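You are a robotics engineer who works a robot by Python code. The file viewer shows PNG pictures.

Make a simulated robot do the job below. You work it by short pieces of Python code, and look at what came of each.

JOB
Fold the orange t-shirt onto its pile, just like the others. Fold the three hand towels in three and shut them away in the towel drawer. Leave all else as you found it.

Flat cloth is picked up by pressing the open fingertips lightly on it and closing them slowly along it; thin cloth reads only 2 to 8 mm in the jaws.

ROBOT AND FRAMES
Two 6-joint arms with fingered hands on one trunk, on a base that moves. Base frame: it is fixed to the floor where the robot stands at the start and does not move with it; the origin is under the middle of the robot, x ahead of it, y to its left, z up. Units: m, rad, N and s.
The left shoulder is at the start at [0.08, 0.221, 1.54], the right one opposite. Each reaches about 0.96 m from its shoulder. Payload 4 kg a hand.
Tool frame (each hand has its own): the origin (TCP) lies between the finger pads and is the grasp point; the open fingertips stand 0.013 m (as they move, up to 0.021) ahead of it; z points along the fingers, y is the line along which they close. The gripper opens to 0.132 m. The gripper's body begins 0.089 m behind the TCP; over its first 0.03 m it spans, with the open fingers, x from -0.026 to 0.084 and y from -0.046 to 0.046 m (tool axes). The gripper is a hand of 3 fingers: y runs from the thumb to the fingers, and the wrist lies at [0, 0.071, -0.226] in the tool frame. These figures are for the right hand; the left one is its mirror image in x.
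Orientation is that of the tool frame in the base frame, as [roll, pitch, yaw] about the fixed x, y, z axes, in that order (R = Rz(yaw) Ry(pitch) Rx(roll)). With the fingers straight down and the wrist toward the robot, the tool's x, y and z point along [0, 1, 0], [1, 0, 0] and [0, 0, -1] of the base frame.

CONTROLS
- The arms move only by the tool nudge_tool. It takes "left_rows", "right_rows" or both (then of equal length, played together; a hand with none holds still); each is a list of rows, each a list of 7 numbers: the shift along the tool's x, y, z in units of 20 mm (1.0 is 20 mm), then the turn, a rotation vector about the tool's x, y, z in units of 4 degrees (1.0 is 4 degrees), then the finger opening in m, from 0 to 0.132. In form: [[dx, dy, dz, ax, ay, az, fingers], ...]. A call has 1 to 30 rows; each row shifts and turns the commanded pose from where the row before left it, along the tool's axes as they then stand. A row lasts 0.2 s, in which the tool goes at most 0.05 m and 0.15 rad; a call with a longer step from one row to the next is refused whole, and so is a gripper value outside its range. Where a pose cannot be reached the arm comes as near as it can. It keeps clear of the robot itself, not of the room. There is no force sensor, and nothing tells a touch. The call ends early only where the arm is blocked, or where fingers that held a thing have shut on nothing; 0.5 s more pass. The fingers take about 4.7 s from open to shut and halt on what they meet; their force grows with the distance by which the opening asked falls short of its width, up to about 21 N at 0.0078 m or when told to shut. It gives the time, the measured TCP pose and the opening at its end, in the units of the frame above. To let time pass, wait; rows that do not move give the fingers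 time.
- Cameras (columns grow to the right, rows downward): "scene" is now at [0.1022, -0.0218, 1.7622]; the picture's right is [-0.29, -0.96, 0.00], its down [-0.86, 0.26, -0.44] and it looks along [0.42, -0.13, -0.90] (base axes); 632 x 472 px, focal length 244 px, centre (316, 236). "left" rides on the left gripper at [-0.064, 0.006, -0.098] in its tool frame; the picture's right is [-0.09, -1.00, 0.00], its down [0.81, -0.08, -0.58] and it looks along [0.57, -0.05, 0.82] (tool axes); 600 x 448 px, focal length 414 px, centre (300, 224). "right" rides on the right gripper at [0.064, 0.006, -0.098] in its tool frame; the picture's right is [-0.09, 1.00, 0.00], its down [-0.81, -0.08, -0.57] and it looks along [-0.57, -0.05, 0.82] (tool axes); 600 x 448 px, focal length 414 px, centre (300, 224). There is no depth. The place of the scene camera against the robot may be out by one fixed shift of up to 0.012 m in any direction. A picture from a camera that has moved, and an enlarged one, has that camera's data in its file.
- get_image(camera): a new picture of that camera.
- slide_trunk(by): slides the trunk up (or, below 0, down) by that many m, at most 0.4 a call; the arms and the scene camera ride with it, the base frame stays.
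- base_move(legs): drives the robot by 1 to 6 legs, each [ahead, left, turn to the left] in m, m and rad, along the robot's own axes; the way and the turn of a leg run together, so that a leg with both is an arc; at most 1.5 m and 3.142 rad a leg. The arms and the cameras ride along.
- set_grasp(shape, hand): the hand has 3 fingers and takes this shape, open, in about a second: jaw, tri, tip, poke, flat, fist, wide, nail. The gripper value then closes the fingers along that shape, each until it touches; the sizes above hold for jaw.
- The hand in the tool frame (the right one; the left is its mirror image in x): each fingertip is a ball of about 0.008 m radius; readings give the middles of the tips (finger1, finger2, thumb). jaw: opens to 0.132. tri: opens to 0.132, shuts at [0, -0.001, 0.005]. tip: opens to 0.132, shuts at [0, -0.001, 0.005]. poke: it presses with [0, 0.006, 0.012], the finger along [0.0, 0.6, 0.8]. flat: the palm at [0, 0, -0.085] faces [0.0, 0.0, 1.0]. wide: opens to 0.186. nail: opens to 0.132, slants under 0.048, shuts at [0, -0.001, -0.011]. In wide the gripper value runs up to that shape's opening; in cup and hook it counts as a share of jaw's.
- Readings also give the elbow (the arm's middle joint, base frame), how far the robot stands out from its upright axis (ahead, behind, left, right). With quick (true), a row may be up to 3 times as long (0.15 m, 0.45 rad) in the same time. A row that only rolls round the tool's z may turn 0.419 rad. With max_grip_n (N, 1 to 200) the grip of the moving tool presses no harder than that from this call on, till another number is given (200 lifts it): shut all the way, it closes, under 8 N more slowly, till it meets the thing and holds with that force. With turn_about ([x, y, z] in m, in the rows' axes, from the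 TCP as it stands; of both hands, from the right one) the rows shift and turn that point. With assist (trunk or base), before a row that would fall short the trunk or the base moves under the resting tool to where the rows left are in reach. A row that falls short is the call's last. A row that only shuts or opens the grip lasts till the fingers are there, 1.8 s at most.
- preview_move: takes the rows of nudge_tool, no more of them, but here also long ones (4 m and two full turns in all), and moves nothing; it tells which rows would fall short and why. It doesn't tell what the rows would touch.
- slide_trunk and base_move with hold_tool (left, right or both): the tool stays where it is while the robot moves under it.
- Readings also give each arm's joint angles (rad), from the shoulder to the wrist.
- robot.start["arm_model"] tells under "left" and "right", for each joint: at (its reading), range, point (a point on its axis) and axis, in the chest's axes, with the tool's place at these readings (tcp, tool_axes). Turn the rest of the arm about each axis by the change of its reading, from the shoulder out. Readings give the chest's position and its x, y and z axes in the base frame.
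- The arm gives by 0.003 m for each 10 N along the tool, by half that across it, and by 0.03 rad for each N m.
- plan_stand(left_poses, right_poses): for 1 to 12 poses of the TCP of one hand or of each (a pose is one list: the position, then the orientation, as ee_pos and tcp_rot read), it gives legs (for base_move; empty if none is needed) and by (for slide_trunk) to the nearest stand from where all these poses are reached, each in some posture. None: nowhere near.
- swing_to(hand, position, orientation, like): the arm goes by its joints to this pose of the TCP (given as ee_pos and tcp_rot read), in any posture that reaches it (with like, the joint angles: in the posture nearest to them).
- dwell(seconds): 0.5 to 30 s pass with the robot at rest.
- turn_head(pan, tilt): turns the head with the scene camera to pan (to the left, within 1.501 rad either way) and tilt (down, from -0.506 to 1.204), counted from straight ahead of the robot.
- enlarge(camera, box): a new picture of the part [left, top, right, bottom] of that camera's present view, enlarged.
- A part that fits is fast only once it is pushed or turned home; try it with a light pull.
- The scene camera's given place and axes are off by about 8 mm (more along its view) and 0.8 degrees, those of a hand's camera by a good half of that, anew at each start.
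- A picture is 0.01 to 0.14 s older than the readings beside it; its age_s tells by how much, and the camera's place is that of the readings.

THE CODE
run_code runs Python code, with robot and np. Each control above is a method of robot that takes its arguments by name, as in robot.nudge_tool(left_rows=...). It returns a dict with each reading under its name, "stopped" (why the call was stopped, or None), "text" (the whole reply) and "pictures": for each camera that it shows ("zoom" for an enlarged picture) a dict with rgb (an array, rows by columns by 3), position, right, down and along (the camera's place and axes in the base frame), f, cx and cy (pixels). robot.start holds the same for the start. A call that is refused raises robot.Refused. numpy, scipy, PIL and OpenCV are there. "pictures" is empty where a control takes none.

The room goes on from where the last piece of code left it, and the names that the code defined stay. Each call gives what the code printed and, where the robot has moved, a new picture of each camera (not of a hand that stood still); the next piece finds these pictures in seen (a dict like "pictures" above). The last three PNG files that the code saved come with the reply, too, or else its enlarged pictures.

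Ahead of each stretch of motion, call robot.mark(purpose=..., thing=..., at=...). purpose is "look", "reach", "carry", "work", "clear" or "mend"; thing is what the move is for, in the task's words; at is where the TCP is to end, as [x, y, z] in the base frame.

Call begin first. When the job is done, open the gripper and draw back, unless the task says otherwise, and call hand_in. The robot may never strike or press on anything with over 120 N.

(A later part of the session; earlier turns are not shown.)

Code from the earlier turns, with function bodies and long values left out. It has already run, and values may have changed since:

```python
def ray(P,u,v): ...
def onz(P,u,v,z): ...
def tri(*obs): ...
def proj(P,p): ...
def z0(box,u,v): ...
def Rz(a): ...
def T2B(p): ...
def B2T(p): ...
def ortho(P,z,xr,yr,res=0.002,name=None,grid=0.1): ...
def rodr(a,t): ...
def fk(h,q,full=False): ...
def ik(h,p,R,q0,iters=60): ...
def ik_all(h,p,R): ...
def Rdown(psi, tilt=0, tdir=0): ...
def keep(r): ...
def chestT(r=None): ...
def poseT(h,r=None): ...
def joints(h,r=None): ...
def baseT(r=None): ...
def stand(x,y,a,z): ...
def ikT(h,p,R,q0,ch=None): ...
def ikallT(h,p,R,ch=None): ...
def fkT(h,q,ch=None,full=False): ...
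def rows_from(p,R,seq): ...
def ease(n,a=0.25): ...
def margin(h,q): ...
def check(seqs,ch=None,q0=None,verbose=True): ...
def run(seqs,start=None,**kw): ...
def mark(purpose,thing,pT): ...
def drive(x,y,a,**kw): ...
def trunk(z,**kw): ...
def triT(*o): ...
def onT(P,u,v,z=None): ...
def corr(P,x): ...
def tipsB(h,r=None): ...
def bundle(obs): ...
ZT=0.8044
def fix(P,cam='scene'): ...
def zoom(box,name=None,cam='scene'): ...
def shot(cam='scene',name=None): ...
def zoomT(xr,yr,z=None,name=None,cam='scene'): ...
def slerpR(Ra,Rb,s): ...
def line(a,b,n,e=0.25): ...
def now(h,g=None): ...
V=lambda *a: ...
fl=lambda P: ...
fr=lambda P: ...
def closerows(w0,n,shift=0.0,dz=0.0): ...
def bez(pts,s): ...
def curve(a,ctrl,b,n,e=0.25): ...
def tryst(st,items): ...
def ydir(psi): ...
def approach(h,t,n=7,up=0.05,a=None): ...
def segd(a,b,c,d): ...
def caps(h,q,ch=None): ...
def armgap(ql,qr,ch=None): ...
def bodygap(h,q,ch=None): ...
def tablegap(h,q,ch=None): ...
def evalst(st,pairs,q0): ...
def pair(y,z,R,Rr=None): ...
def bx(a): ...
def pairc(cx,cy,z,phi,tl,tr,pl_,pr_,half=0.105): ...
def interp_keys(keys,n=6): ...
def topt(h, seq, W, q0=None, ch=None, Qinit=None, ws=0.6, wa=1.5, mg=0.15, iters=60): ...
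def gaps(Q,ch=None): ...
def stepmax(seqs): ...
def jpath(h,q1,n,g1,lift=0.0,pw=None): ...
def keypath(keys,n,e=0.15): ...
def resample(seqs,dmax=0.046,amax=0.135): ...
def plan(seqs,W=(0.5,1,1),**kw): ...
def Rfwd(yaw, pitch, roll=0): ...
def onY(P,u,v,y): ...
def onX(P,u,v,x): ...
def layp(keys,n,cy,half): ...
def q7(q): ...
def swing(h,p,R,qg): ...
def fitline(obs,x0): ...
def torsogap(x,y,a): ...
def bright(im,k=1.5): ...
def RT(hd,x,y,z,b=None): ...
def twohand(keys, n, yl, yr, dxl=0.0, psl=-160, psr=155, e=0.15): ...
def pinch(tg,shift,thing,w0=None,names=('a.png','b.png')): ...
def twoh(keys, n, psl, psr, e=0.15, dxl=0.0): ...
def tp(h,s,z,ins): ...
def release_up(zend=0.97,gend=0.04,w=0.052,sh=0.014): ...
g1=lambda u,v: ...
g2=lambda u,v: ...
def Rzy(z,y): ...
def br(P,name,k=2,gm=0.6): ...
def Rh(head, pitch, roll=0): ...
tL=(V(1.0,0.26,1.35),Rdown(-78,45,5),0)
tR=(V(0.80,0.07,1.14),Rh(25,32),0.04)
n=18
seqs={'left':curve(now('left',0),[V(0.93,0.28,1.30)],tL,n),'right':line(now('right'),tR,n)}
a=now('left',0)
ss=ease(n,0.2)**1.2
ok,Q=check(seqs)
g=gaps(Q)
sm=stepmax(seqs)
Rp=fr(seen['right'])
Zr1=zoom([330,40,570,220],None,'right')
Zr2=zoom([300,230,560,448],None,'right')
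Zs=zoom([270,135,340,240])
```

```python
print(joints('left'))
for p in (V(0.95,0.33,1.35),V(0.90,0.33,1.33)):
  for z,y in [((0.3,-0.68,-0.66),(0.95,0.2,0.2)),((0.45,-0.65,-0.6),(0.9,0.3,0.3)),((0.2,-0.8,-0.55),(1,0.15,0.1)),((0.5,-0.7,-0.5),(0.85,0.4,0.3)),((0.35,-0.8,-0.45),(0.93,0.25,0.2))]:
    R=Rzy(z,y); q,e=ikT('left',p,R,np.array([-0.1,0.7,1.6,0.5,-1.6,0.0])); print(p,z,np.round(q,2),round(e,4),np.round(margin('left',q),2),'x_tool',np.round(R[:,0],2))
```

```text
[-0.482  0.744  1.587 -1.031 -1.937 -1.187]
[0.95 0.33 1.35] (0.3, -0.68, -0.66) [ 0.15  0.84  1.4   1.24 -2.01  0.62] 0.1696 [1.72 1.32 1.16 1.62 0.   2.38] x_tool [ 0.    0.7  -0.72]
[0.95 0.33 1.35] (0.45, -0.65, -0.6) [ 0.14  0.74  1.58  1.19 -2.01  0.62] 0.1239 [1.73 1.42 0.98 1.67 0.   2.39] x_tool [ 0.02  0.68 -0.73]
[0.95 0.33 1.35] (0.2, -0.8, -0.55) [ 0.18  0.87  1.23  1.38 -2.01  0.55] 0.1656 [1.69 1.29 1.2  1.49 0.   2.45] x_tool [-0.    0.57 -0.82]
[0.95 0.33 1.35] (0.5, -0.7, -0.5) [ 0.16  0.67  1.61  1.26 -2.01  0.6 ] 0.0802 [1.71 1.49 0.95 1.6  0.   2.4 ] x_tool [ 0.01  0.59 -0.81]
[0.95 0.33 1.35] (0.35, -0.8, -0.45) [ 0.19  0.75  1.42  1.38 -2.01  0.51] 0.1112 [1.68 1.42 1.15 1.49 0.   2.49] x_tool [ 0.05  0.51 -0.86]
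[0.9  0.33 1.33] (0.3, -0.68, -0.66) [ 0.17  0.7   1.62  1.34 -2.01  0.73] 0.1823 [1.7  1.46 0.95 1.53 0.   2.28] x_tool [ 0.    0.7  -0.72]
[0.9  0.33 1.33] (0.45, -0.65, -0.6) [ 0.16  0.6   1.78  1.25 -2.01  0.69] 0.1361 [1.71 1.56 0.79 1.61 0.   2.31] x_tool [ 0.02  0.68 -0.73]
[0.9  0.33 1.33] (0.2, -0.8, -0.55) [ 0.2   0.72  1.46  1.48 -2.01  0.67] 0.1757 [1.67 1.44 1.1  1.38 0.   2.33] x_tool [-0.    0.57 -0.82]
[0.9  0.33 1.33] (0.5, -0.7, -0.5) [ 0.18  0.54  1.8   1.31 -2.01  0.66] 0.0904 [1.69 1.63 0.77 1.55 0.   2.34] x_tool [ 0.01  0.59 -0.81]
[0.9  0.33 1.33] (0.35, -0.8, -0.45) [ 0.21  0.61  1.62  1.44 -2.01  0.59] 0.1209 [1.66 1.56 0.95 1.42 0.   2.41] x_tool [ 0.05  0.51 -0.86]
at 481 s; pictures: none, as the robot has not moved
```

```python
tL=(V(0.84,0.32,1.19),Rdown(-85,12,0),0)
seqs={'left':curve(now('left',0),[V(0.985,0.27,1.26)],tL,12)}
ok,Q=check(seqs); g=gaps(Q); sm=stepmax(seqs); print(g,sm)
if ok and g['body']>0.01 and g['arm']>0.02 and sm[1]<0.15:
    mark('work','green hand towel',tL[0]); r=run(seqs); Zg4=zoom([250,170,380,290]); br(Zg4,'g2.png',1.6); Rp=shot('right'); br(Rp,'r2.png',1.5,0.6)
```

```text
left n 12 ikerr 0.0731 maxstep 0.05 margins [1.39 1.42 0.75 1.84 0.   1.43] min|j6| 1.94
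{'arm': 0.131, 'body': 0.14, 'table': 0.368} [0.0246 0.0597]
at 481 s; pictures: none, as the robot has not moved
```

```python
for tl_,ps in [(18,-95),(22,-95),(25,-90)]:
    tL=(V(0.85,0.32,1.19),Rdown(ps,tl_,0),0)
    seqs={'left':curve(now('left',0),[V(0.985,0.27,1.26)],tL,12)}
    ok,Q=check(seqs); mg=min(margin('left',q)[4] for q in Q['left'])
    if ok and mg>0.05: break
g=gaps(Q); sm=stepmax(seqs); print(tl_,g,sm)
if ok and mg>0.05 and g['body']>0.01 and g['arm']>0.02 and sm[1]<0.15:
    mark('work','green hand towel',tL[0]); r=run(seqs); Zg4=zoom([250,170,380,290]); br(Zg4,'g2.png',1.6); Rp=shot('right'); br(Rp,'r2.png',1.5,0.6)
```

```text
left n 12 ikerr 0.0050 maxstep 0.05 margins [1.39 1.43 0.68 1.84 0.   1.37] min|j6| 1.93
left n 12 ikerr 0.0000 maxstep 0.05 margins [1.39 1.43 0.64 1.84 0.03 1.42] min|j6| 1.92
left n 12 ikerr 0.0000 maxstep 0.05 margins [1.39 1.43 0.63 1.84 0.01 1.53] min|j6| 1.92
25 {'arm': 0.13, 'body': 0.106, 'table': 0.348} [0.0239 0.0409]
at 481 s; pictures: none, as the robot has not moved
```

```python
for p,tl_,ps in [(V(0.89,0.32,1.18),20,-100),(V(0.89,0.32,1.18),25,-100),(V(0.89,0.32,1.18),30,-100)]:
    tL=(p,Rdown(ps,tl_,0),0)
    seqs={'left':curve(now('left',0),[V(0.995,0.27,1.25)],tL,11)}
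    ok,Q=check(seqs); mg=min(margin('left',q)[4] for q in Q['left'])
    if ok and mg>0.06: break
g=gaps(Q); sm=stepmax(seqs); print(tl_,g,sm)
if ok and mg>0.06 and g['body']>0.01 and g['arm']>0.02 and sm[1]<0.15:
    mark('work','green hand towel',tL[0]); r=run(seqs); Zg4=zoom([250,170,380,290]); br(Zg4,'g2.png',1.6); Rp=shot('right'); br(Rp,'r2.png',1.5,0.6)
```

```text
left n 11 ikerr 0.0000 maxstep 0.06 margins [1.39 1.43 0.78 1.84 0.08 1.37] min|j6| 1.87
20 {'arm': 0.131, 'body': 0.133, 'table': 0.362} [0.0244 0.0635]
left at [0.8896 0.3208 1.1802] err mm [-0.4  0.8  0.2] rot 0.007 w 0.0062 t 483.5
at 484 s; pictures: scene, left, g2.png, r2.png
```

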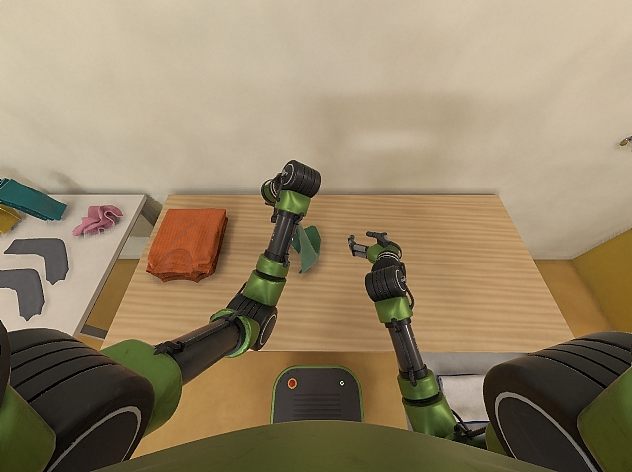

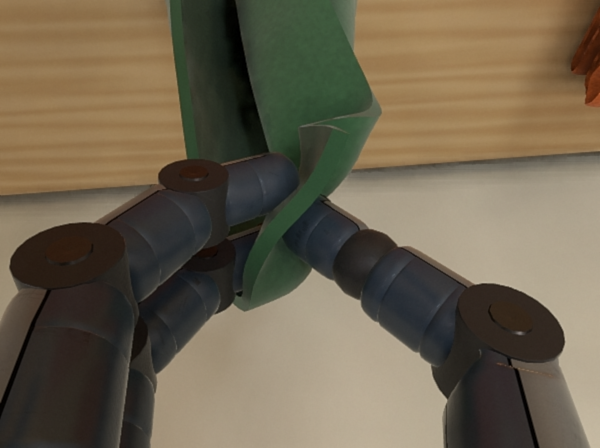

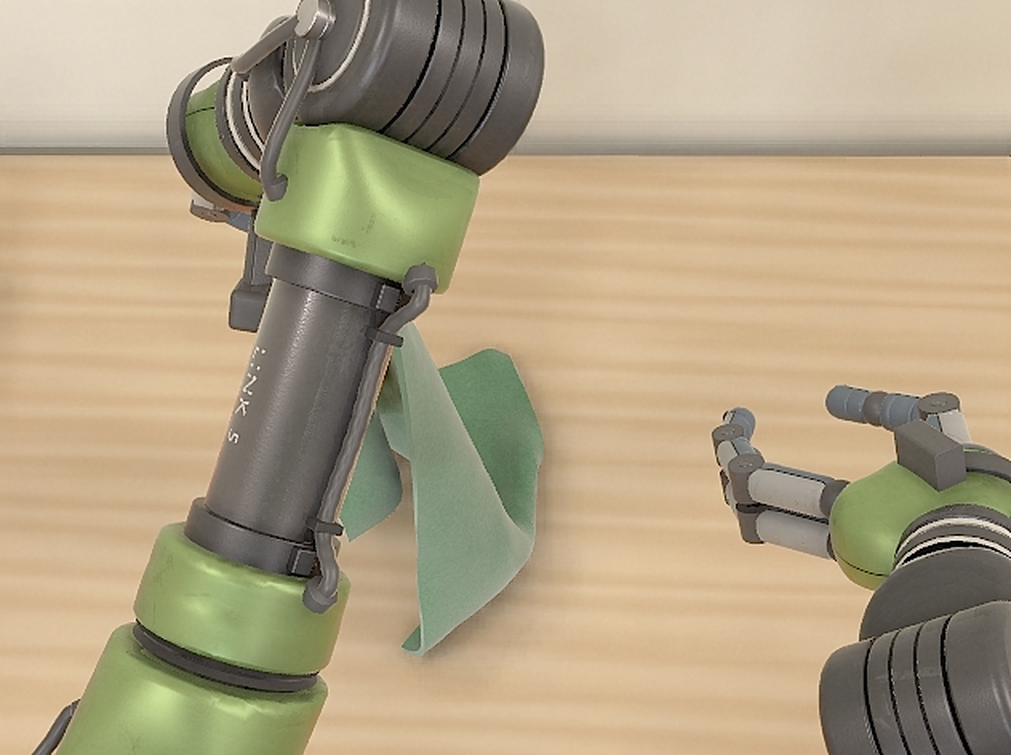

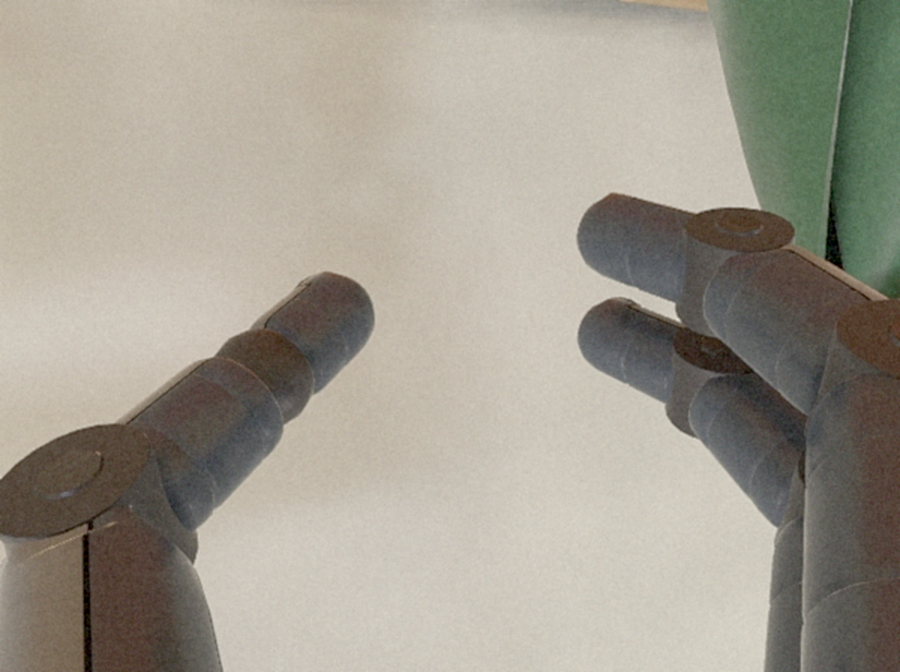

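```python
Zs=zoom([280,215,335,280]); br(Zs,'g2.png',2)
for z in (0.87,0.90,0.93): print(z,onT(Zg4,350/1.6,540/1.6,z),onT(Zg4,401/1.6,500/1.6,z))
print('C3',onT(Zg4,403/1.6,648/1.6),onT(Zg4,422/1.6,655/1.6), 'far',onT(Zg4,495/1.6,350/1.6),onT(Zg4,543/1.6,450/1.6))
Zb=zoom([130,0,430,224],None,'left'); br(Zb,'l2.png',1.6)
```

```text
0.87 [0.8759 0.3265 0.87  ] [0.907  0.2931 0.87  ]
0.9 [0.8599 0.3229 0.9   ] [0.8899 0.2906 0.9   ]
0.93 [0.8438 0.3192 0.93  ] [0.8729 0.288  0.93  ]
C3 [0.8259 0.2927 0.8044] [0.8207 0.2793 0.8044] far [1.0794 0.23   0.8044] [0.9873 0.1934 0.8044]
at 487 s; pictures: g2.png, l2.png
```

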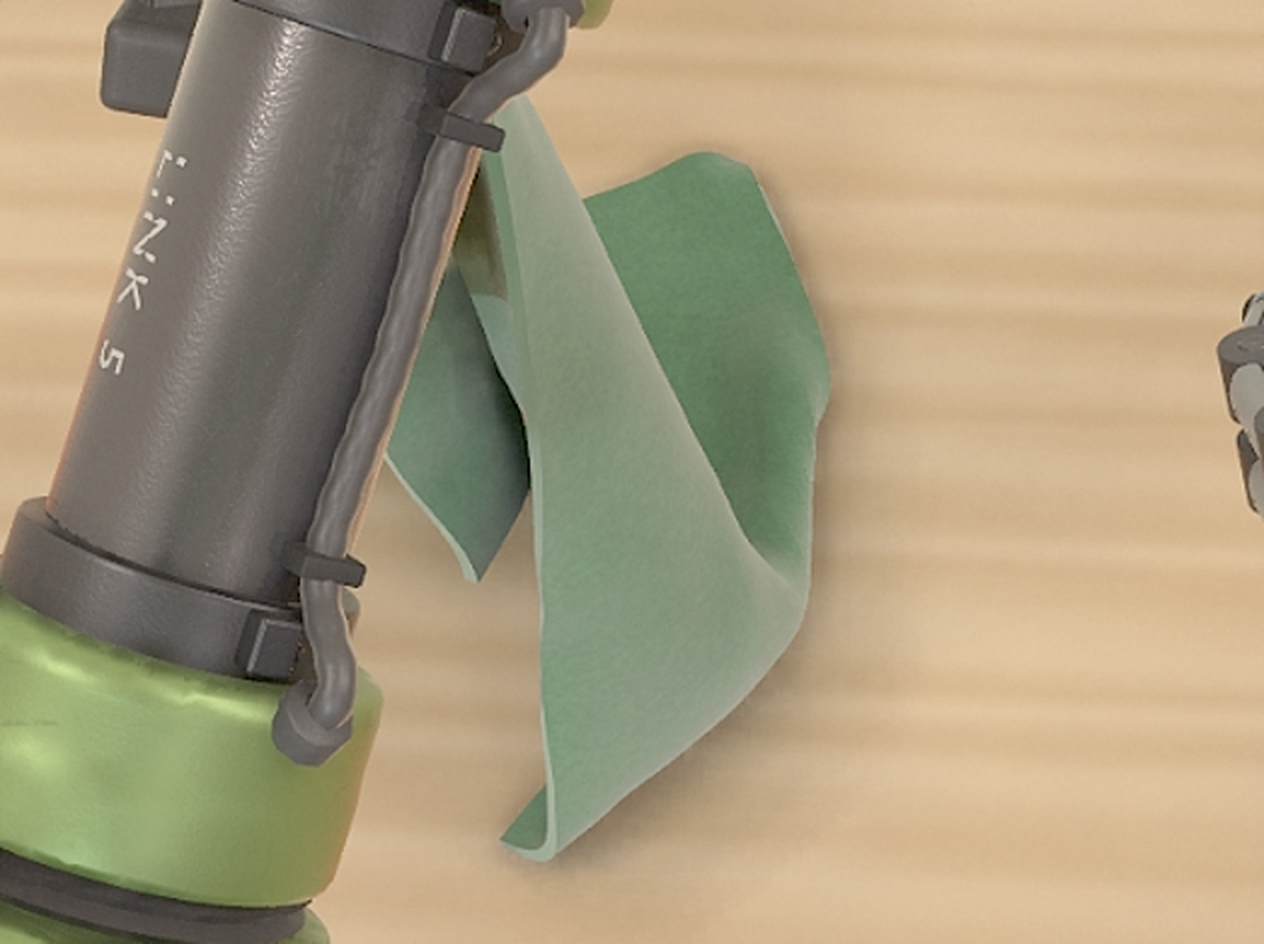

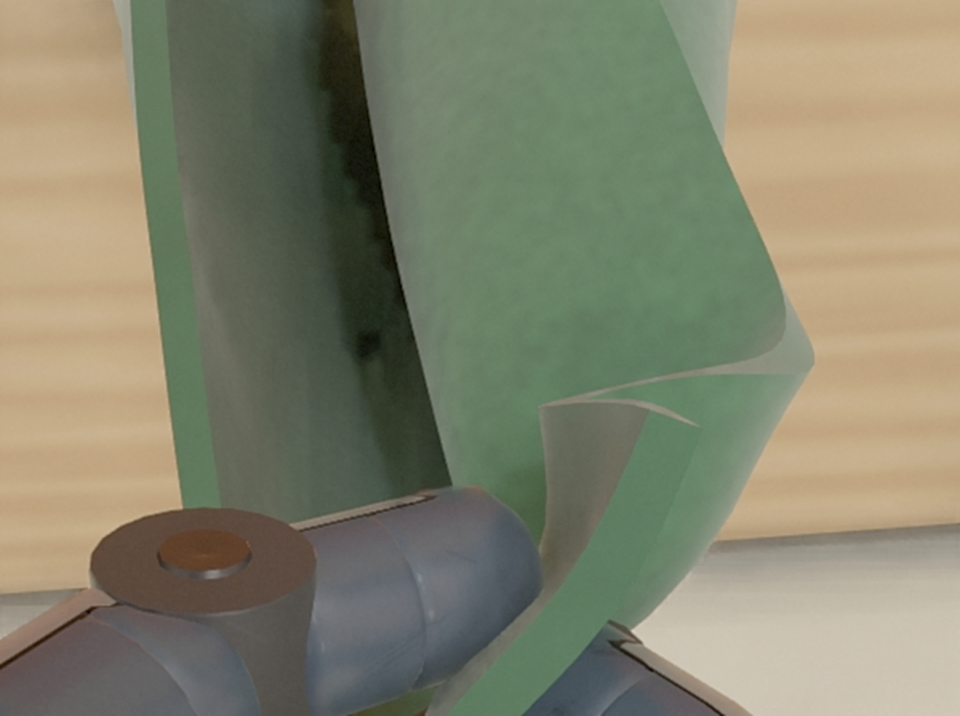

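```python
tL=(V(0.79,0.535,0.985),Rdown(-150,35,0),0); tR=(V(0.72,0.05,1.13),Rdown(70,25,15),0.036)
seqs={'left':curve(now('left',0),[V(0.87,0.46,1.13)],tL,13),'right':line(now('right'),tR,13)}
ok,Q=check(seqs); g=gaps(Q); sm=stepmax(seqs); print(g,sm,np.round(Q['right'][-1],2))
if ok and g['body']>0.01 and g['arm']>0.02 and sm[1]<0.15:
    mark('work','green hand towel',tL[0]); r=run(seqs); Zg4=zoomT((0.72,1.15),(0.12,0.68)); br(Zg4,'g2.png',1.6)
    o=ortho(Zg4,ZT,(0.70,1.2),(0.1,0.7),0.0008,'o.png',0.05)
```

```text
left n 13 ikerr 0.0000 maxstep 0.18 margins [1.49 0.84 0.58 2.   0.15 0.51] min|j6| 0.27
right n 13 ikerr 0.0478 maxstep 0.13 margins [1.51 0.81 0.26 2.16 0.   1.79] min|j6| 0.96
{'arm': 0.161, 'body': -0.012, 'table': 0.216} [0.0295 0.0886] [-0.33 -0.08  2.28 -0.67 -2.01 -1.15]
at 487 s; pictures: none, as the robot has not moved
```

```python
tL=(V(0.79,0.535,0.985),Rdown(-150,30,0),0)
seqs={'left':curve(now('left',0),[V(0.87,0.46,1.13)],tL,12)}
ok,Q=check(seqs); g=gaps(Q); sm=stepmax(seqs); print(g,sm)
if ok and g['body']>0.01 and g['arm']>0.02 and sm[1]<0.15:
    mark('work','green hand towel',tL[0]); r=run(seqs); Zg4=zoomT((0.72,1.15),(0.12,0.68)); br(Zg4,'g2.png',1.6)
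    o=ortho(Zg4,ZT,(0.70,1.2),(0.1,0.7),0.0008,'o.png',0.05)
```

```text
left n 12 ikerr 0.0000 maxstep 0.18 margins [1.49 0.87 0.58 2.   0.16 0.43] min|j6| 0.41
{'arm': 0.164, 'body': -0.006, 'table': 0.223} [0.0318 0.0903]
at 487 s; pictures: none, as the robot has not moved
```

```python
for p,ps,tl_ in [(V(0.83,0.535,0.985),-150,25),(V(0.85,0.53,0.985),-140,25),(V(0.87,0.53,0.985),-135,25),(V(0.87,0.53,0.985),-125,20)]:
    tL=(p,Rdown(ps,tl_,0),0)
    seqs={'left':curve(now('left',0),[V(0.89,0.46,1.13)],tL,12)}
    ok,Q=check(seqs); g=gaps(Q); sm=stepmax(seqs); print(g,sm)
    if ok and g['body']>0.01: break
if ok and g['body']>0.01 and g['arm']>0.02 and sm[1]<0.15:
    mark('work','green hand towel',tL[0]); r=run(seqs); Zg4=zoomT((0.72,1.15),(0.12,0.68)); br(Zg4,'g2.png',1.6)
    o=ortho(Zg4,ZT,(0.70,1.2),(0.1,0.7),0.0008,'o.png',0.05)
```

```text
left n 12 ikerr 0.0000 maxstep 0.15 margins [1.49 1.01 0.66 2.01 0.16 0.43] min|j6| 0.55
{'arm': 0.165, 'body': 0.026, 'table': 0.23} [0.0308 0.0891]
left at [0.8317 0.5352 0.9839] err mm [ 1.7  0.2 -1.1] rot 0.004 w 0.0062 t 491.0
at 491 s; pictures: scene, left, g2.png, o.png
```

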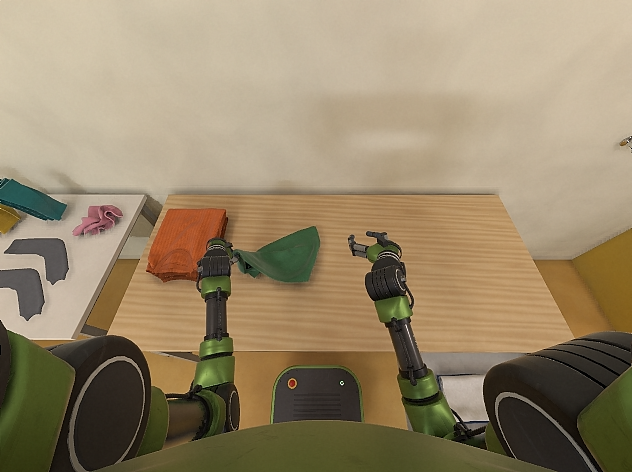

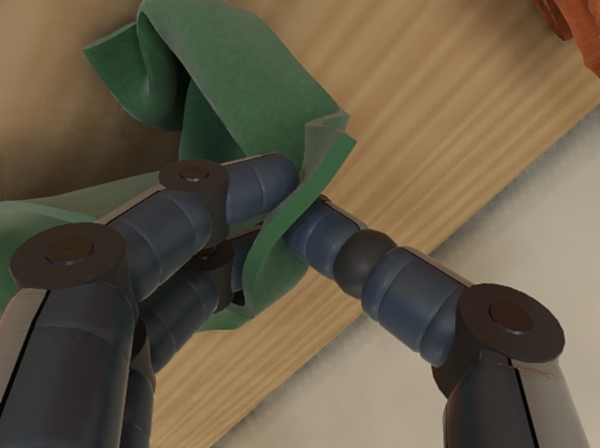

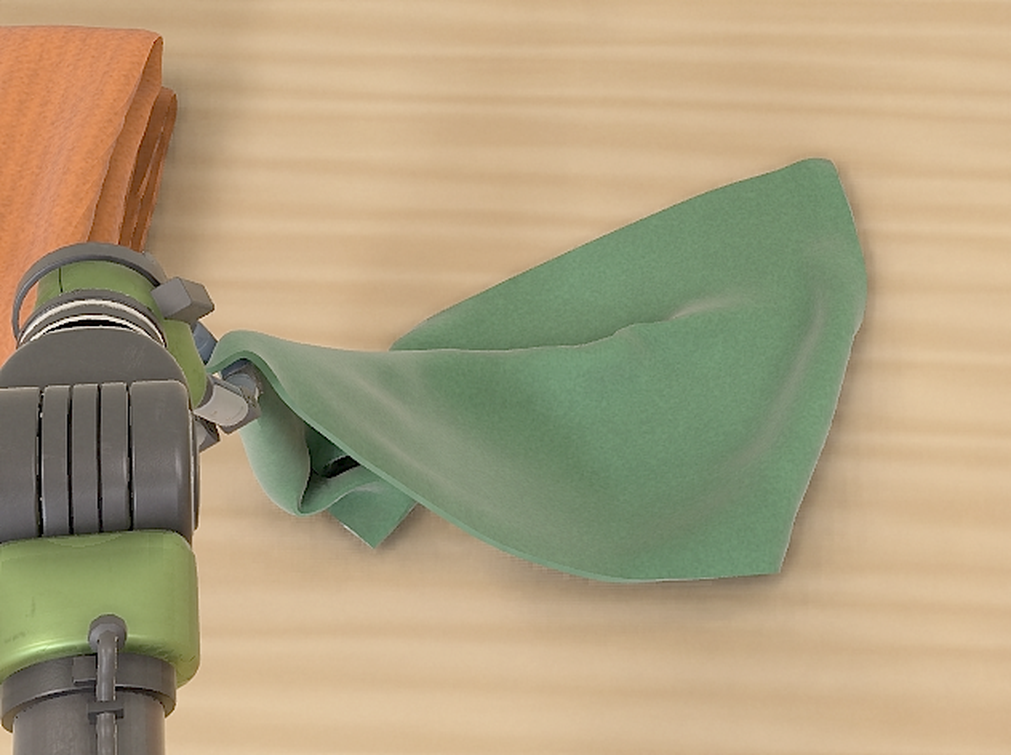

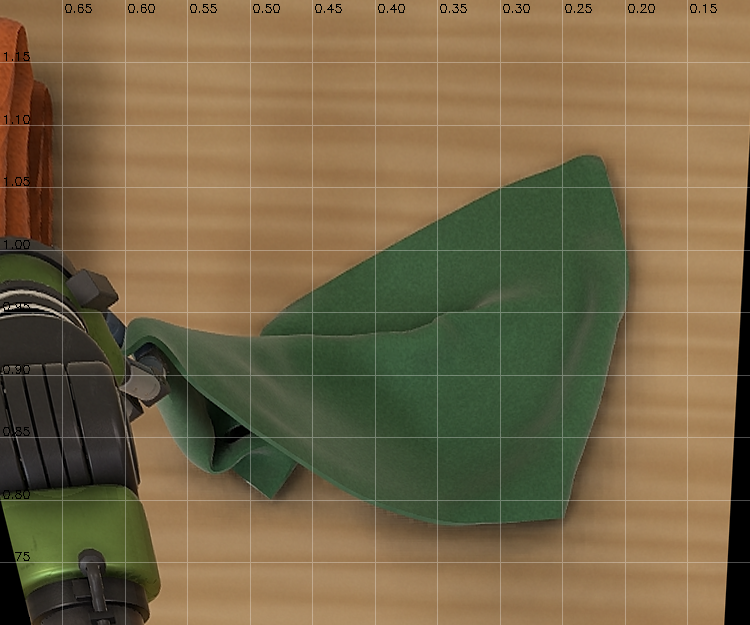

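```python
b=baseT(); q0={h:joints(h) for h in ('left','right')}
for cz in (1.38,1.35):
    ch=stand(b[0],b[1],b[2],cz)
    pairs=[{'left':poseT('left'),'right':(V(0.80,0.2,0.92),Rdown(62,15,20))},{'left':poseT('left'),'right':(V(0.812,0.268,0.813),Rdown(62))},
           {'left':(V(0.71,0.40,0.95),Rdown(-140,25,10)),'right':(V(0.825,0.13,0.84),Rdown(92,0,0))},
           {'left':(V(0.64,0.23,0.92),Rdown(-135,25,20)),'right':(V(0.89,0.015,0.84),Rdown(120,0,0))},
           {'left':(V(1.03,0.2,0.813),Rdown(-180)),'right':(V(0.89,0.015,0.84),Rdown(120,0,0))}]
    o,q=evalst((b[0],b[1],b[2],cz),pairs,q0); print(cz); print(np.round(o,3))
```

```text
1.38
[[0.128 0.    1.694 0.15  0.053 0.176]
 [0.039 0.    0.852 0.102 0.053 0.076]
 [0.    0.05  1.395 0.135 0.033 0.11 ]
 [0.    0.112 1.419 0.011 0.015 0.11 ]
 [0.01  0.513 0.035 0.041 0.141 0.092]]
1.35
[[0.159 0.    1.755 0.146 0.066 0.143]
 [0.078 0.    0.978 0.101 0.066 0.073]
 [0.005 0.    1.469 0.14  0.033 0.109]
 [0.    0.079 1.492 0.014 0.015 0.11 ]
 [0.    0.419 0.467 0.044 0.144 0.083]]
at 491 s; pictures: none, as the robot has not moved
```

```python
for cz in (1.50,1.46,1.42,1.38,1.35):
    ch=stand(b[0],b[1],b[2],cz); s=''
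    for ps in (62,75,85,95):
        q,e=ikT('right',V(0.812,0.268,0.813),Rdown(ps),np.array([0.3,0.5,1.0,0.0,-1.6,-0.8]),ch); m=margin('right',q)
        s+=' | psi %d e %.3f j6m %.2f elb %.2f'%(ps,e,m[4],q[2])
    print(cz,s)
```

```text
1.5  | psi 62 e 0.032 j6m 0.25 elb 0.43 | psi 75 e 0.026 j6m 0.32 elb 0.43 | psi 85 e 0.020 j6m 0.39 elb 0.43 | psi 95 e 0.010 j6m 0.47 elb 0.44
1.46  | psi 62 e 0.008 j6m 0.26 elb 0.31 | psi 75 e 0.000 j6m 0.36 elb 0.26 | psi 85 e 0.000 j6m 0.32 elb 0.49 | psi 95 e 0.000 j6m 0.34 elb 0.62
1.42  | psi 62 e 0.000 j6m 0.06 elb 0.63 | psi 75 e 0.000 j6m 0.09 elb 0.72 | psi 85 e 0.000 j6m 0.14 elb 0.79 | psi 95 e 0.000 j6m 0.20 elb 0.86
1.38  | psi 62 e 0.039 j6m 0.00 elb 0.85 | psi 75 e 0.017 j6m 0.00 elb 0.91 | psi 85 e 0.000 j6m 0.01 elb 0.97 | psi 95 e 0.000 j6m 0.08 elb 1.03
1.35  | psi 62 e 0.078 j6m 0.00 elb 0.98 | psi 75 e 0.050 j6m 0.00 elb 1.03 | psi 85 e 0.025 j6m 0.00 elb 1.08 | psi 95 e 0.000 j6m 0.01 elb 1.13
at 491 s; pictures: none, as the robot has not moved
```

```python
c3=V(0.785,0.249,0.805); ps=72
th=c3+V(0.019,-0.003,0); p3=th+ydir(ps)*0.026; p3[2]=0.8128
mark('reach','green hand towel',p3)
r=trunk(1.43,hold_tool='left'); print(r['stopped'],poseT('left')[0],r['left_gripper_width'])
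hv=(p3+V(-0.008,-0.004,0.045),Rdown(ps,8,32),0.036)
seqs={'right':curve(now('right'),[V(0.80,0.22,0.97)],hv,11)}
ok,Q=check(seqs); g=gaps(Q); sm=stepmax(seqs); print(g,sm)
if ok and g['body']>0.01 and g['arm']>0.02 and sm[1]<0.15:
    r=run(seqs)
```

```text
chest [0.2203, 0.2727, 1.4301]
None [0.8317 0.5351 0.9853] 0.0062
right n 11 ikerr 0.0090 maxstep 0.22 margins [1.22 0.83 0.36 2.07 0.   1.81] min|j6| 1.01
{'arm': 0.103, 'body': 0.026, 'table': 0.121} [0.0285 0.1265]
at 494 s; pictures: scene, right
```

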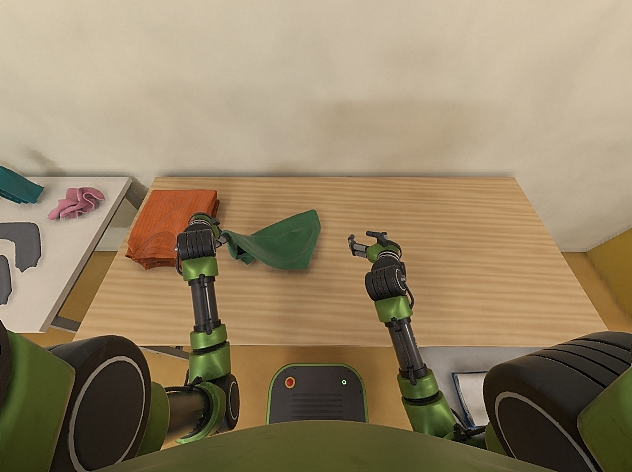

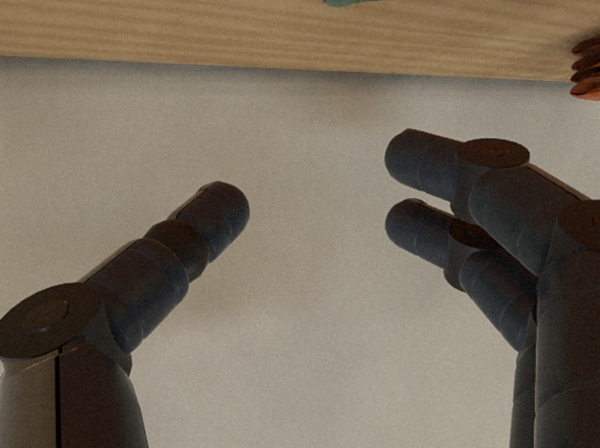

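```python
ps=76; p3=th+ydir(ps)*0.026; p3[2]=0.8128
hv=(p3+V(-0.008,-0.004,0.042),Rdown(ps,12,20),0.036)
seqs={'right':line(now('right'),hv,11)}
ok,Q=check(seqs); g=gaps(Q); sm=stepmax(seqs); print(g,sm,np.round([margin('right',q)[4] for q in Q['right']],2))
if ok and g['body']>0.01 and g['arm']>0.02 and sm[1]<0.15:
    r=run(seqs); Zg4=zoomT((0.72,1.15),(0.12,0.68)); br(Zg4,'g2.png',1.4)
```

```text
right n 11 ikerr 0.0000 maxstep 0.18 margins [1.21 0.83 0.36 2.07 0.04 1.81] min|j6| 0.99
{'arm': 0.101, 'body': 0.026, 'table': 0.112} [0.0277 0.1148] [1.02 0.88 0.7  0.54 0.41 0.29 0.19 0.12 0.06 0.04 0.04]
right at [0.8012 0.2675 0.8537] err mm [-1.1  0.3 -1.1] rot 0.004 w 0.0368 t 496.4
at 496 s; pictures: scene, right, g2.png
```

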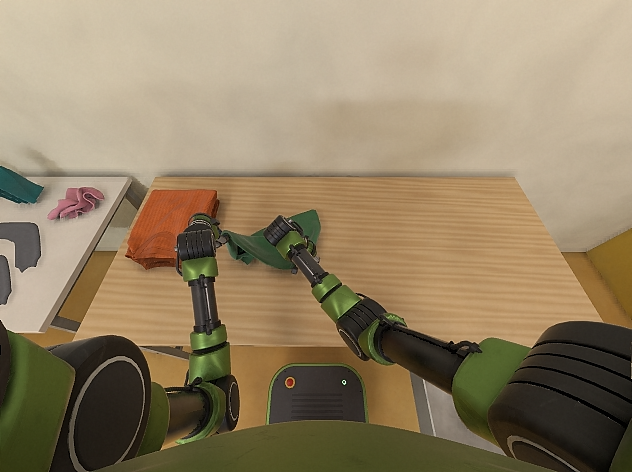

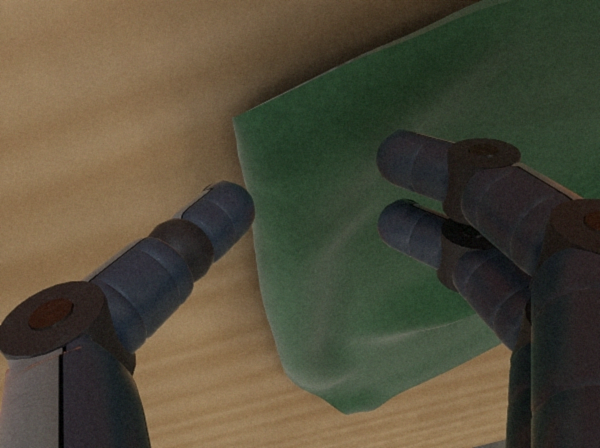

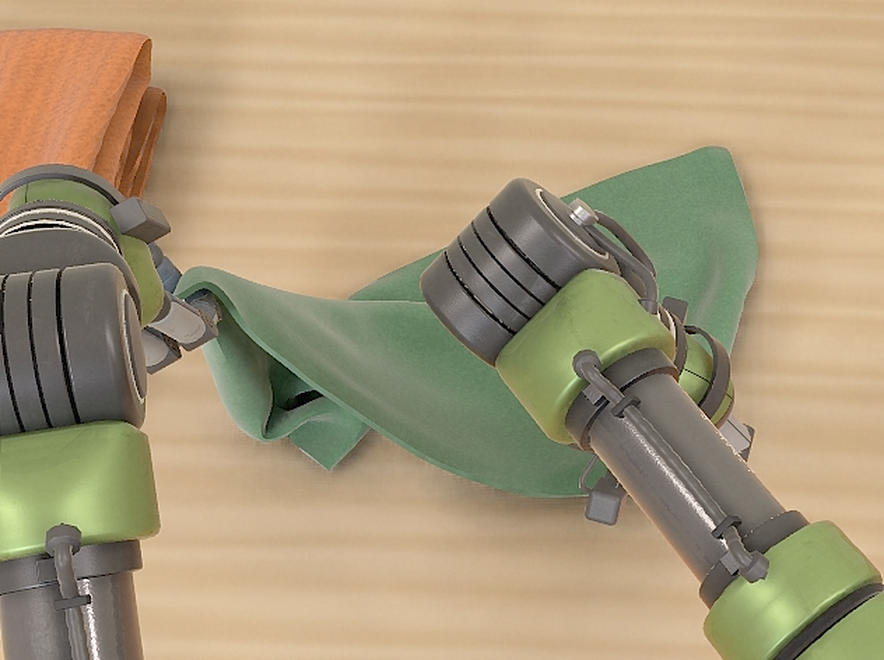

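```python
Rp=fr(seen['right'])
c3=onT(Rp,234,118,0.806); e1=onT(Rp,252,225,0.806); e2=onT(Rp,340,68,0.808); print(c3,e1,e2)
u=(e1-c3); u[2]=0; u/=np.linalg.norm(u); nin=V(-u[1],u[0],0)
th=c3+u*0.021+nin*0.001; p3=th+ydir(ps)*0.026; p3[2]=0.8128; print(th,p3)
tg=(p3,Rdown(ps),0.036)
a=now('right',0.036)
seqs={'right':line(a,(p3+V(0,0,0.008),tg[1],0.036),4)+line((p3+V(0,0,0.008),tg[1],0.036),tg,2)}
ok,Q=check(seqs); g=gaps(Q); print(g,np.round([margin('right',q)[4] for q in Q['right']],2))
if ok:
    mark('reach','green hand towel',p3); r=run(seqs); shot('right','a.png')
    mark('work','green hand towel',p3); r=keep(robot.nudge_tool(right_rows=closerows(0.036,9,0.0))); print(poseT('right')[0],r['right_gripper_width'],r['left_gripper_width'])
```

```text
[0.7903 0.2475 0.806 ] [0.842  0.2316 0.806 ] [0.7865 0.2883 0.808 ]
[0.8107 0.2423 0.806 ] [0.817  0.2675 0.8128]
right n 6 ikerr 0.0000 maxstep 0.17 margins [1.21 1.47 0.58 2.37 0.04 2.27] min|j6| 1.85
{'arm': 0.097, 'body': 0.115, 'table': 0.083} [0.04 0.06 0.09 0.13 0.14 0.16]
right at [0.8178 0.2696 0.817 ] err mm [0.8 2.  4.2] rot 0.007 w 0.0374 t 498.2
[0.8186 0.2689 0.816 ] 0.0128 0.0062
at 501 s; pictures: scene, right, a.png
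```

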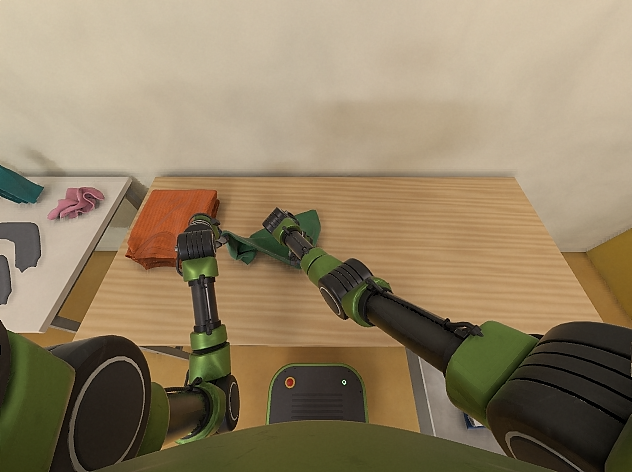

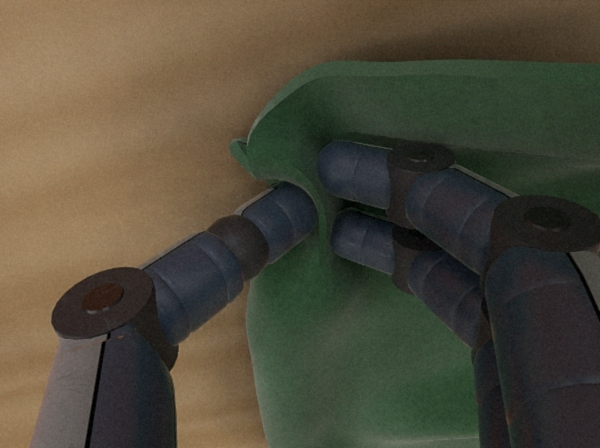

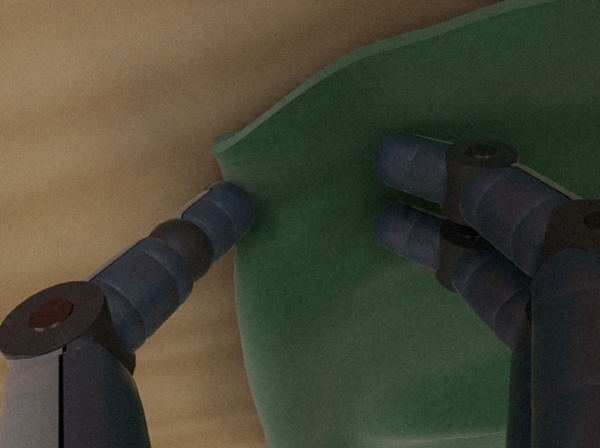

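```python
tR=(V(0.858,0.0,0.835),Rdown(128,6,0),0); tL=(V(0.665,0.285,0.93),Rdown(-160,25,-10),0)
n=15
seqs={'right':curve(now('right',0),[V(0.795,0.12,0.84)],tR,n),'left':curve(now('left',0),[V(0.70,0.45,0.96)],tL,n)}
print(np.round([np.linalg.norm(a[0]-b[0]) for a,b in zip(seqs['left'],seqs['right'])],3))
ok,Q=check(seqs); g=gaps(Q); sm=stepmax(seqs); print(g,sm,np.round([margin('right',q)[4] for q in Q['right']],2))
if ok and g['body']>0.005 and g['arm']>0.02 and sm[1]<0.15:
    mark('work','green hand towel',tR[0]); r=run(seqs); Zg4=zoomT((0.62,1.15),(-0.08,0.55)); br(Zg4,'g2.png',1.4)
    o=ortho(Zg4,ZT,(0.60,1.2),(-0.1,0.55),0.001,'o.png',0.05)
```

```text
[0.316 0.318 0.32  0.323 0.326 0.33  0.333 0.337 0.34  0.344 0.347 0.351 0.354 0.356 0.357]
right n 15 ikerr 0.0000 maxstep 0.13 margins [1.25 1.31 0.65 2.13 0.11 1.03] min|j6| 1.22
left n 15 ikerr 0.0000 maxstep 0.12 margins [1.07 0.66 0.26 1.93 0.82 0.3 ] min|j6| 0.86
{'arm': 0.098, 'body': 0.001, 'table': 0.087} [0.0255 0.0741] [0.14 0.12 0.11 0.13 0.16 0.2  0.25 0.32 0.39 0.47 0.55 0.64 0.71 0.76 0.78]
at 501 s; pictures: none, as the robot has not moved
```

```python
for c,e,tl_ in [(V(0.76,0.42,0.95),V(0.675,0.27,0.92),18),(V(0.78,0.40,0.95),V(0.69,0.27,0.92),15)]:
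    tL=(e,Rdown(-155,tl_,-10),0)
    seqs={'right':curve(now('right',0),[V(0.795,0.12,0.84)],tR,n),'left':curve(now('left',0),[c],tL,n)}
    print(np.round([np.linalg.norm(a[0]-b[0]) for a,b in zip(seqs['left'],seqs['right'])],3))
    ok,Q=check(seqs); g=gaps(Q); sm=stepmax(seqs); print(g,sm)
    if g['body']>0.012: break
if ok and g['body']>0.012 and g['arm']>0.02 and sm[1]<0.15:
    mark('work','green hand towel',tR[0]); r=run(seqs); Zg4=zoomT((0.62,1.15),(-0.08,0.55)); br(Zg4,'g2.png',1.4)
    o=ortho(Zg4,ZT,(0.60,1.2),(-0.1,0.55),0.001,'o.png',0.05)
```

```text
[0.314 0.312 0.309 0.306 0.304 0.303 0.303 0.304 0.307 0.311 0.316 0.323 0.329 0.334 0.337]
right n 15 ikerr 0.0000 maxstep 0.13 margins [1.25 1.31 0.65 2.13 0.11 1.03] min|j6| 1.22
left n 15 ikerr 0.0000 maxstep 0.09 margins [1.1  0.82 0.36 2.03 0.67 0.31] min|j6| 0.92
{'arm': 0.096, 'body': 0.015, 'table': 0.087} [0.0256 0.0741]
right at [ 0.8567 -0.0013  0.8325] err mm [-1.3 -1.3 -2.5] rot 0.007 w 0.011 t 504.9
left at [0.6753 0.268  0.9205] err mm [ 0.3 -2.   0.5] rot 0.003 w 0.0062 t 504.9
at 505 s; pictures: scene, right, left, g2.png, o.png
```

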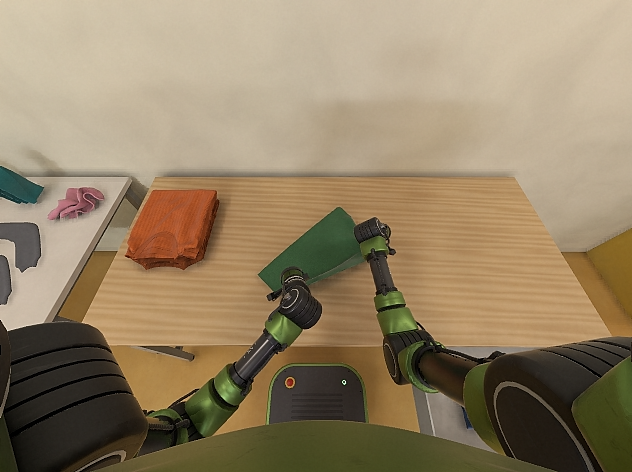

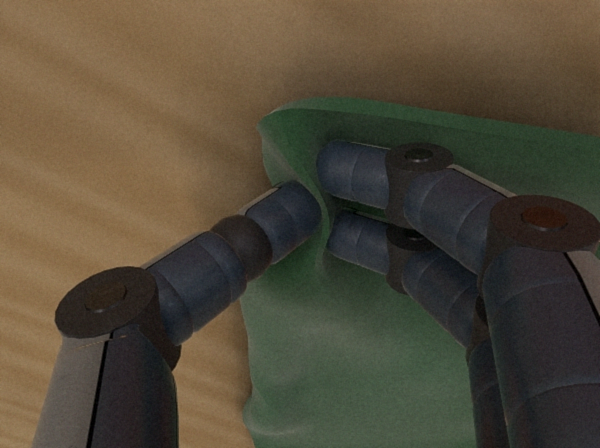

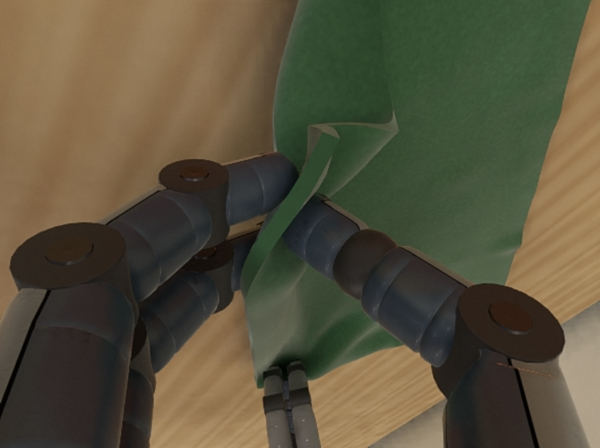

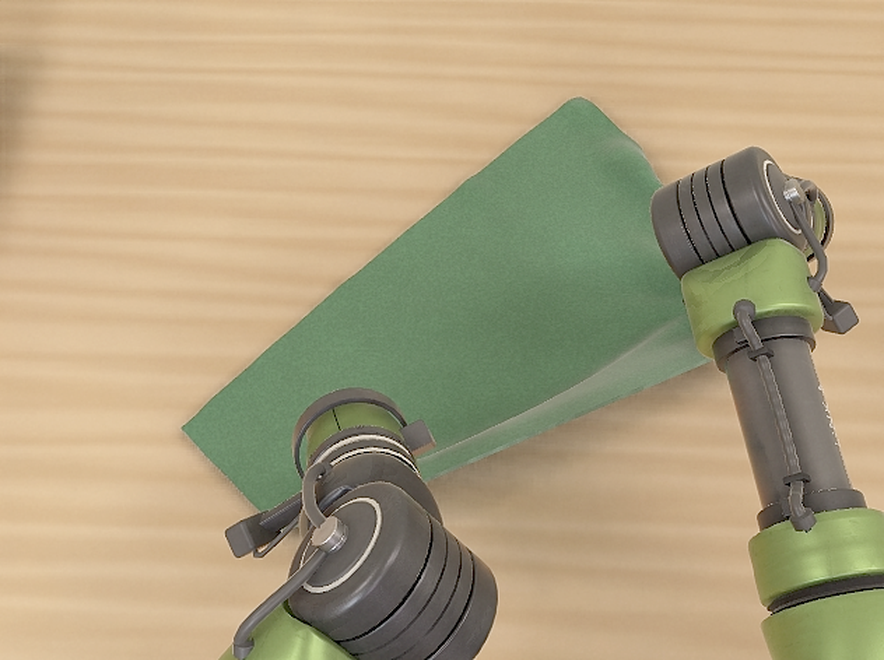

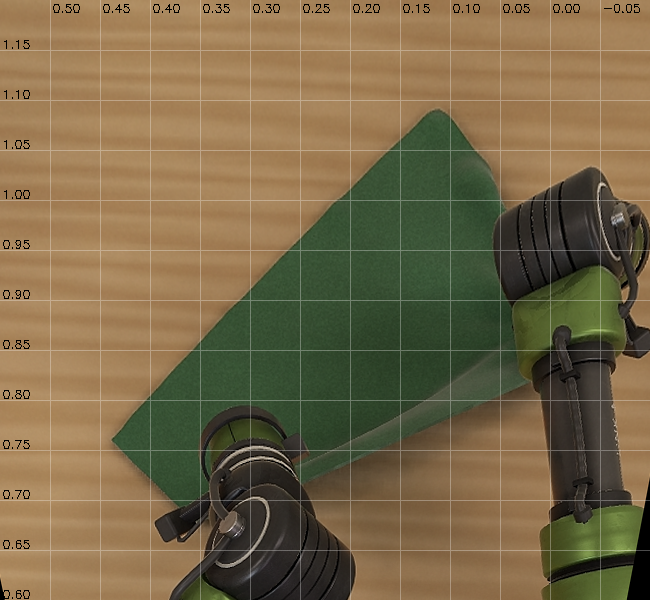

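```python
b=baseT(); q0={h:joints(h) for h in ('left','right')}
for al in (-25,-15,-5):
  for p3 in (V(0.98,-0.06,0.835),V(0.98,0.0,0.835),V(1.0,0.04,0.835)):
    ax=V(np.cos(np.radians(al)),np.sin(np.radians(al)),0); p4=p3-ax*0.385; p4[2]=0.84
    for psl,tl_,td in ((-130,10,-30),(-150,20,-60)):
        pairs=[{'left':((poseT('left')[0]+p4)/2,Rdown(psl,tl_,td)),'right':((poseT('right')[0]+p3)/2,Rdown(145,10,0))},{'left':(p4,Rdown(psl,tl_,td)),'right':(p3,Rdown(166+al,15,0))}]
        o,q=evalst((b[0],b[1],b[2],1.43),pairs,q0); print(al,p3[:2],np.round(p4[:2],3),psl,np.round(o[-1],3))
```

```text
-25 [ 0.98 -0.06] [0.631 0.103] -130 [ 0.     0.221  1.15  -0.036  0.016  0.09 ]
-25 [ 0.98 -0.06] [0.631 0.103] -150 [0.    0.619 1.15  0.026 0.019 0.082]
-25 [0.98 0.  ] [0.631 0.163] -130 [0.    0.261 1.137 0.001 0.022 0.09 ]
-25 [0.98 0.  ] [0.631 0.163] -150 [0.    0.692 1.137 0.065 0.026 0.082]
-25 [1.   0.04] [0.651 0.203] -130 [0.    0.337 1.001 0.027 0.029 0.09 ]
-25 [1.   0.04] [0.651 0.203] -150 [0.    0.787 1.001 0.092 0.033 0.082]
-15 [ 0.98 -0.06] [0.608 0.04 ] -130 [ 0.     0.174  1.174 -0.088  0.006  0.092]
-15 [ 0.98 -0.06] [0.608 0.04 ] -150 [ 0.     0.539  1.174 -0.03   0.007  0.082]
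-15 [0.98 0.  ] [0.608 0.1  ] -130 [ 0.     0.182  1.167 -0.057  0.011  0.092]
-15 [0.98 0.  ] [0.608 0.1  ] -150 [0.    0.578 1.167 0.008 0.014 0.082]
-15 [1.   0.04] [0.628 0.14 ] -130 [ 0.     0.237  1.04  -0.029  0.019  0.092]
-15 [1.   0.04] [0.628 0.14 ] -150 [0.    0.655 1.04  0.036 0.023 0.082]
-5 [ 0.98 -0.06] [ 0.596 -0.026] -130 [ 0.     0.185  1.187 -0.085  0.011  0.095]
-5 [ 0.98 -0.06] [ 0.596 -0.026] -150 [ 0.     0.328  1.19  -0.077 -0.002  0.082]
-5 [0.98 0.  ] [0.596 0.034] -130 [ 0.     0.157  1.189 -0.096  0.003  0.095]
-5 [0.98 0.  ] [0.596 0.034] -150 [ 0.     0.517  1.189 -0.048  0.004  0.082]
-5 [1.   0.04] [0.616 0.074] -130 [ 0.     0.189  1.07  -0.077  0.01   0.095]
-5 [1.   0.04] [0.616 0.074] -150 [ 0.     0.571  1.07  -0.02   0.013  0.082]
at 505 s; pictures: none, as the robot has not moved
```

```python
tR=(V(0.864,-0.066,0.826),Rdown(135,4,0),0)
for e,ps,tl_,td in [(V(0.590,0.212,0.84),-140,5,-30),(V(0.590,0.212,0.84),-150,10,-60),(V(0.595,0.215,0.84),-150,0,0)]:
    tL=(e,Rdown(ps,tl_,td),0)
    seqs={'right':line(now('right',0),tR,8),'left':curve(now('left',0),[V(0.61,0.23,0.89)],tL,8)}
    ok,Q=check(seqs); print(gaps(Q),stepmax(seqs))
q0={h:joints(h) for h in ('left','right')}
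for st in [(0.30,0.45,-35,1.33),(0.30,0.42,-35,1.33),(0.31,0.42,-32,1.32),(0.29,0.46,-40,1.32)]:
    pairs=[{'left':(V(1.05,0.11,0.813),Rdown(-212)),'right':(tR[0],tR[1])},
           {'left':(V(0.885,0.27,0.838),Rdown(-212,25,-45)),'right':(V(0.72,0.085,0.838),Rdown(130,25,-45))},
           {'left':(V(0.745,0.40,0.813),Rdown(-215)),'right':(V(0.57,0.225,0.813),Rdown(130))},
           {'left':(V(0.93,0.22,0.84),Rdown(-215,25,135)),'right':(V(0.75,0.04,0.84),Rdown(130,25,135))}]
    o,q=evalst(st,pairs,q0); print(st,round(torsogap(*st[:3]),3)); print(np.round(o,3))
```

```text
right n 8 ikerr 0.0000 maxstep 0.04 margins [1.74 1.31 1.08 2.22 0.79 0.77] min|j6| 1.08
left n 8 ikerr 0.0000 maxstep 0.07 margins [0.86 0.85 0.42 2.02 0.31 1.14] min|j6| 1.37
{'arm': 0.071, 'body': 0.022, 'table': 0.092} [0.0201 0.0538]
right n 8 ikerr 0.0000 maxstep 0.04 margins [1.74 1.31 1.08 2.22 0.79 0.77] min|j6| 1.08
left n 8 ikerr 0.0000 maxstep 0.05 margins [0.9  0.84 0.42 2.03 0.52 1.14] min|j6| 1.35
{'arm': 0.101, 'body': 0.024, 'table': 0.092} [0.0201 0.0401]
right n 8 ikerr 0.0000 maxstep 0.04 margins [1.74 1.31 1.08 2.22 0.79 0.77] min|j6| 1.08
left n 8 ikerr 0.0000 maxstep 0.06 margins [0.91 0.85 0.42 2.03 0.38 1.13] min|j6| 1.36
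{'arm': 0.08, 'body': 0.025, 'table': 0.092} [0.0195 0.0497]
(0.3, 0.45, -35, 1.33) 0.063
[[0.001 0.148 0.211 0.132 0.224 0.083]
 [0.    0.037 1.866 0.106 0.038 0.089]
 [0.034 0.    2.144 0.109 0.007 0.079]
 [0.018 0.    1.096 0.116 0.191 0.106]]
(0.3, 0.42, -35, 1.33) 0.063
[[ 0.     0.042  0.642  0.132  0.209  0.083]
 [ 0.021  0.     1.867  0.106  0.029  0.087]
 [ 0.069  0.     2.126  0.109 -0.005  0.076]
 [ 0.032  0.     1.204  0.116  0.178  0.106]]
(0.31, 0.42, -32, 1.32) 0.059
[[0.    0.059 0.644 0.132 0.198 0.083]
 [0.008 0.    1.953 0.106 0.032 0.08 ]
 [0.054 0.    2.198 0.109 0.005 0.077]
 [0.027 0.    1.205 0.116 0.17  0.106]]
(0.29, 0.46, -40, 1.32) 0.065
[[ 0.     0.09   0.511  0.132  0.245  0.083]
 [ 0.     0.013  1.798  0.106  0.036  0.079]
 [ 0.042  0.     2.101  0.109 -0.004  0.078]
 [ 0.022  0.     1.085  0.116  0.208  0.106]]
at 505 s; pictures: none, as the robot has not moved
```

```python
tL=(V(0.588,0.212,0.838),Rdown(-142,6,-40),0)
seqs={'right':line(now('right',0),tR,8),'left':curve(now('left',0),[V(0.61,0.23,0.89)],tL,8)}
ok,Q=check(seqs); g=gaps(Q); print(g)
if ok and g['body']>0.012:
    mark('work','green hand towel',tL[0]); r=run(seqs); Zg4=zoomT((0.52,1.15),(-0.12,0.5)); br(Zg4,'g2.png',1.4)
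    o=ortho(Zg4,ZT,(0.50,1.15),(-0.13,0.52),0.001,'o.png',0.05)
```

```text
right n 8 ikerr 0.0000 maxstep 0.04 margins [1.74 1.31 1.08 2.22 0.79 0.77] min|j6| 1.08
left n 8 ikerr 0.0000 maxstep 0.07 margins [0.86 0.85 0.42 2.03 0.35 1.14] min|j6| 1.36
{'arm': 0.077, 'body': 0.022, 'table': 0.092}
right at [ 0.8644 -0.0665  0.8257] err mm [ 0.4 -0.5 -0.3] rot 0.001 w 0.005 t 507.1
left at [0.5871 0.2131 0.8382] err mm [-0.9  1.1  0.2] rot 0.006 w 0.0054 t 507.1
at 507 s; pictures: scene, right, left, g2.png, o.png
```

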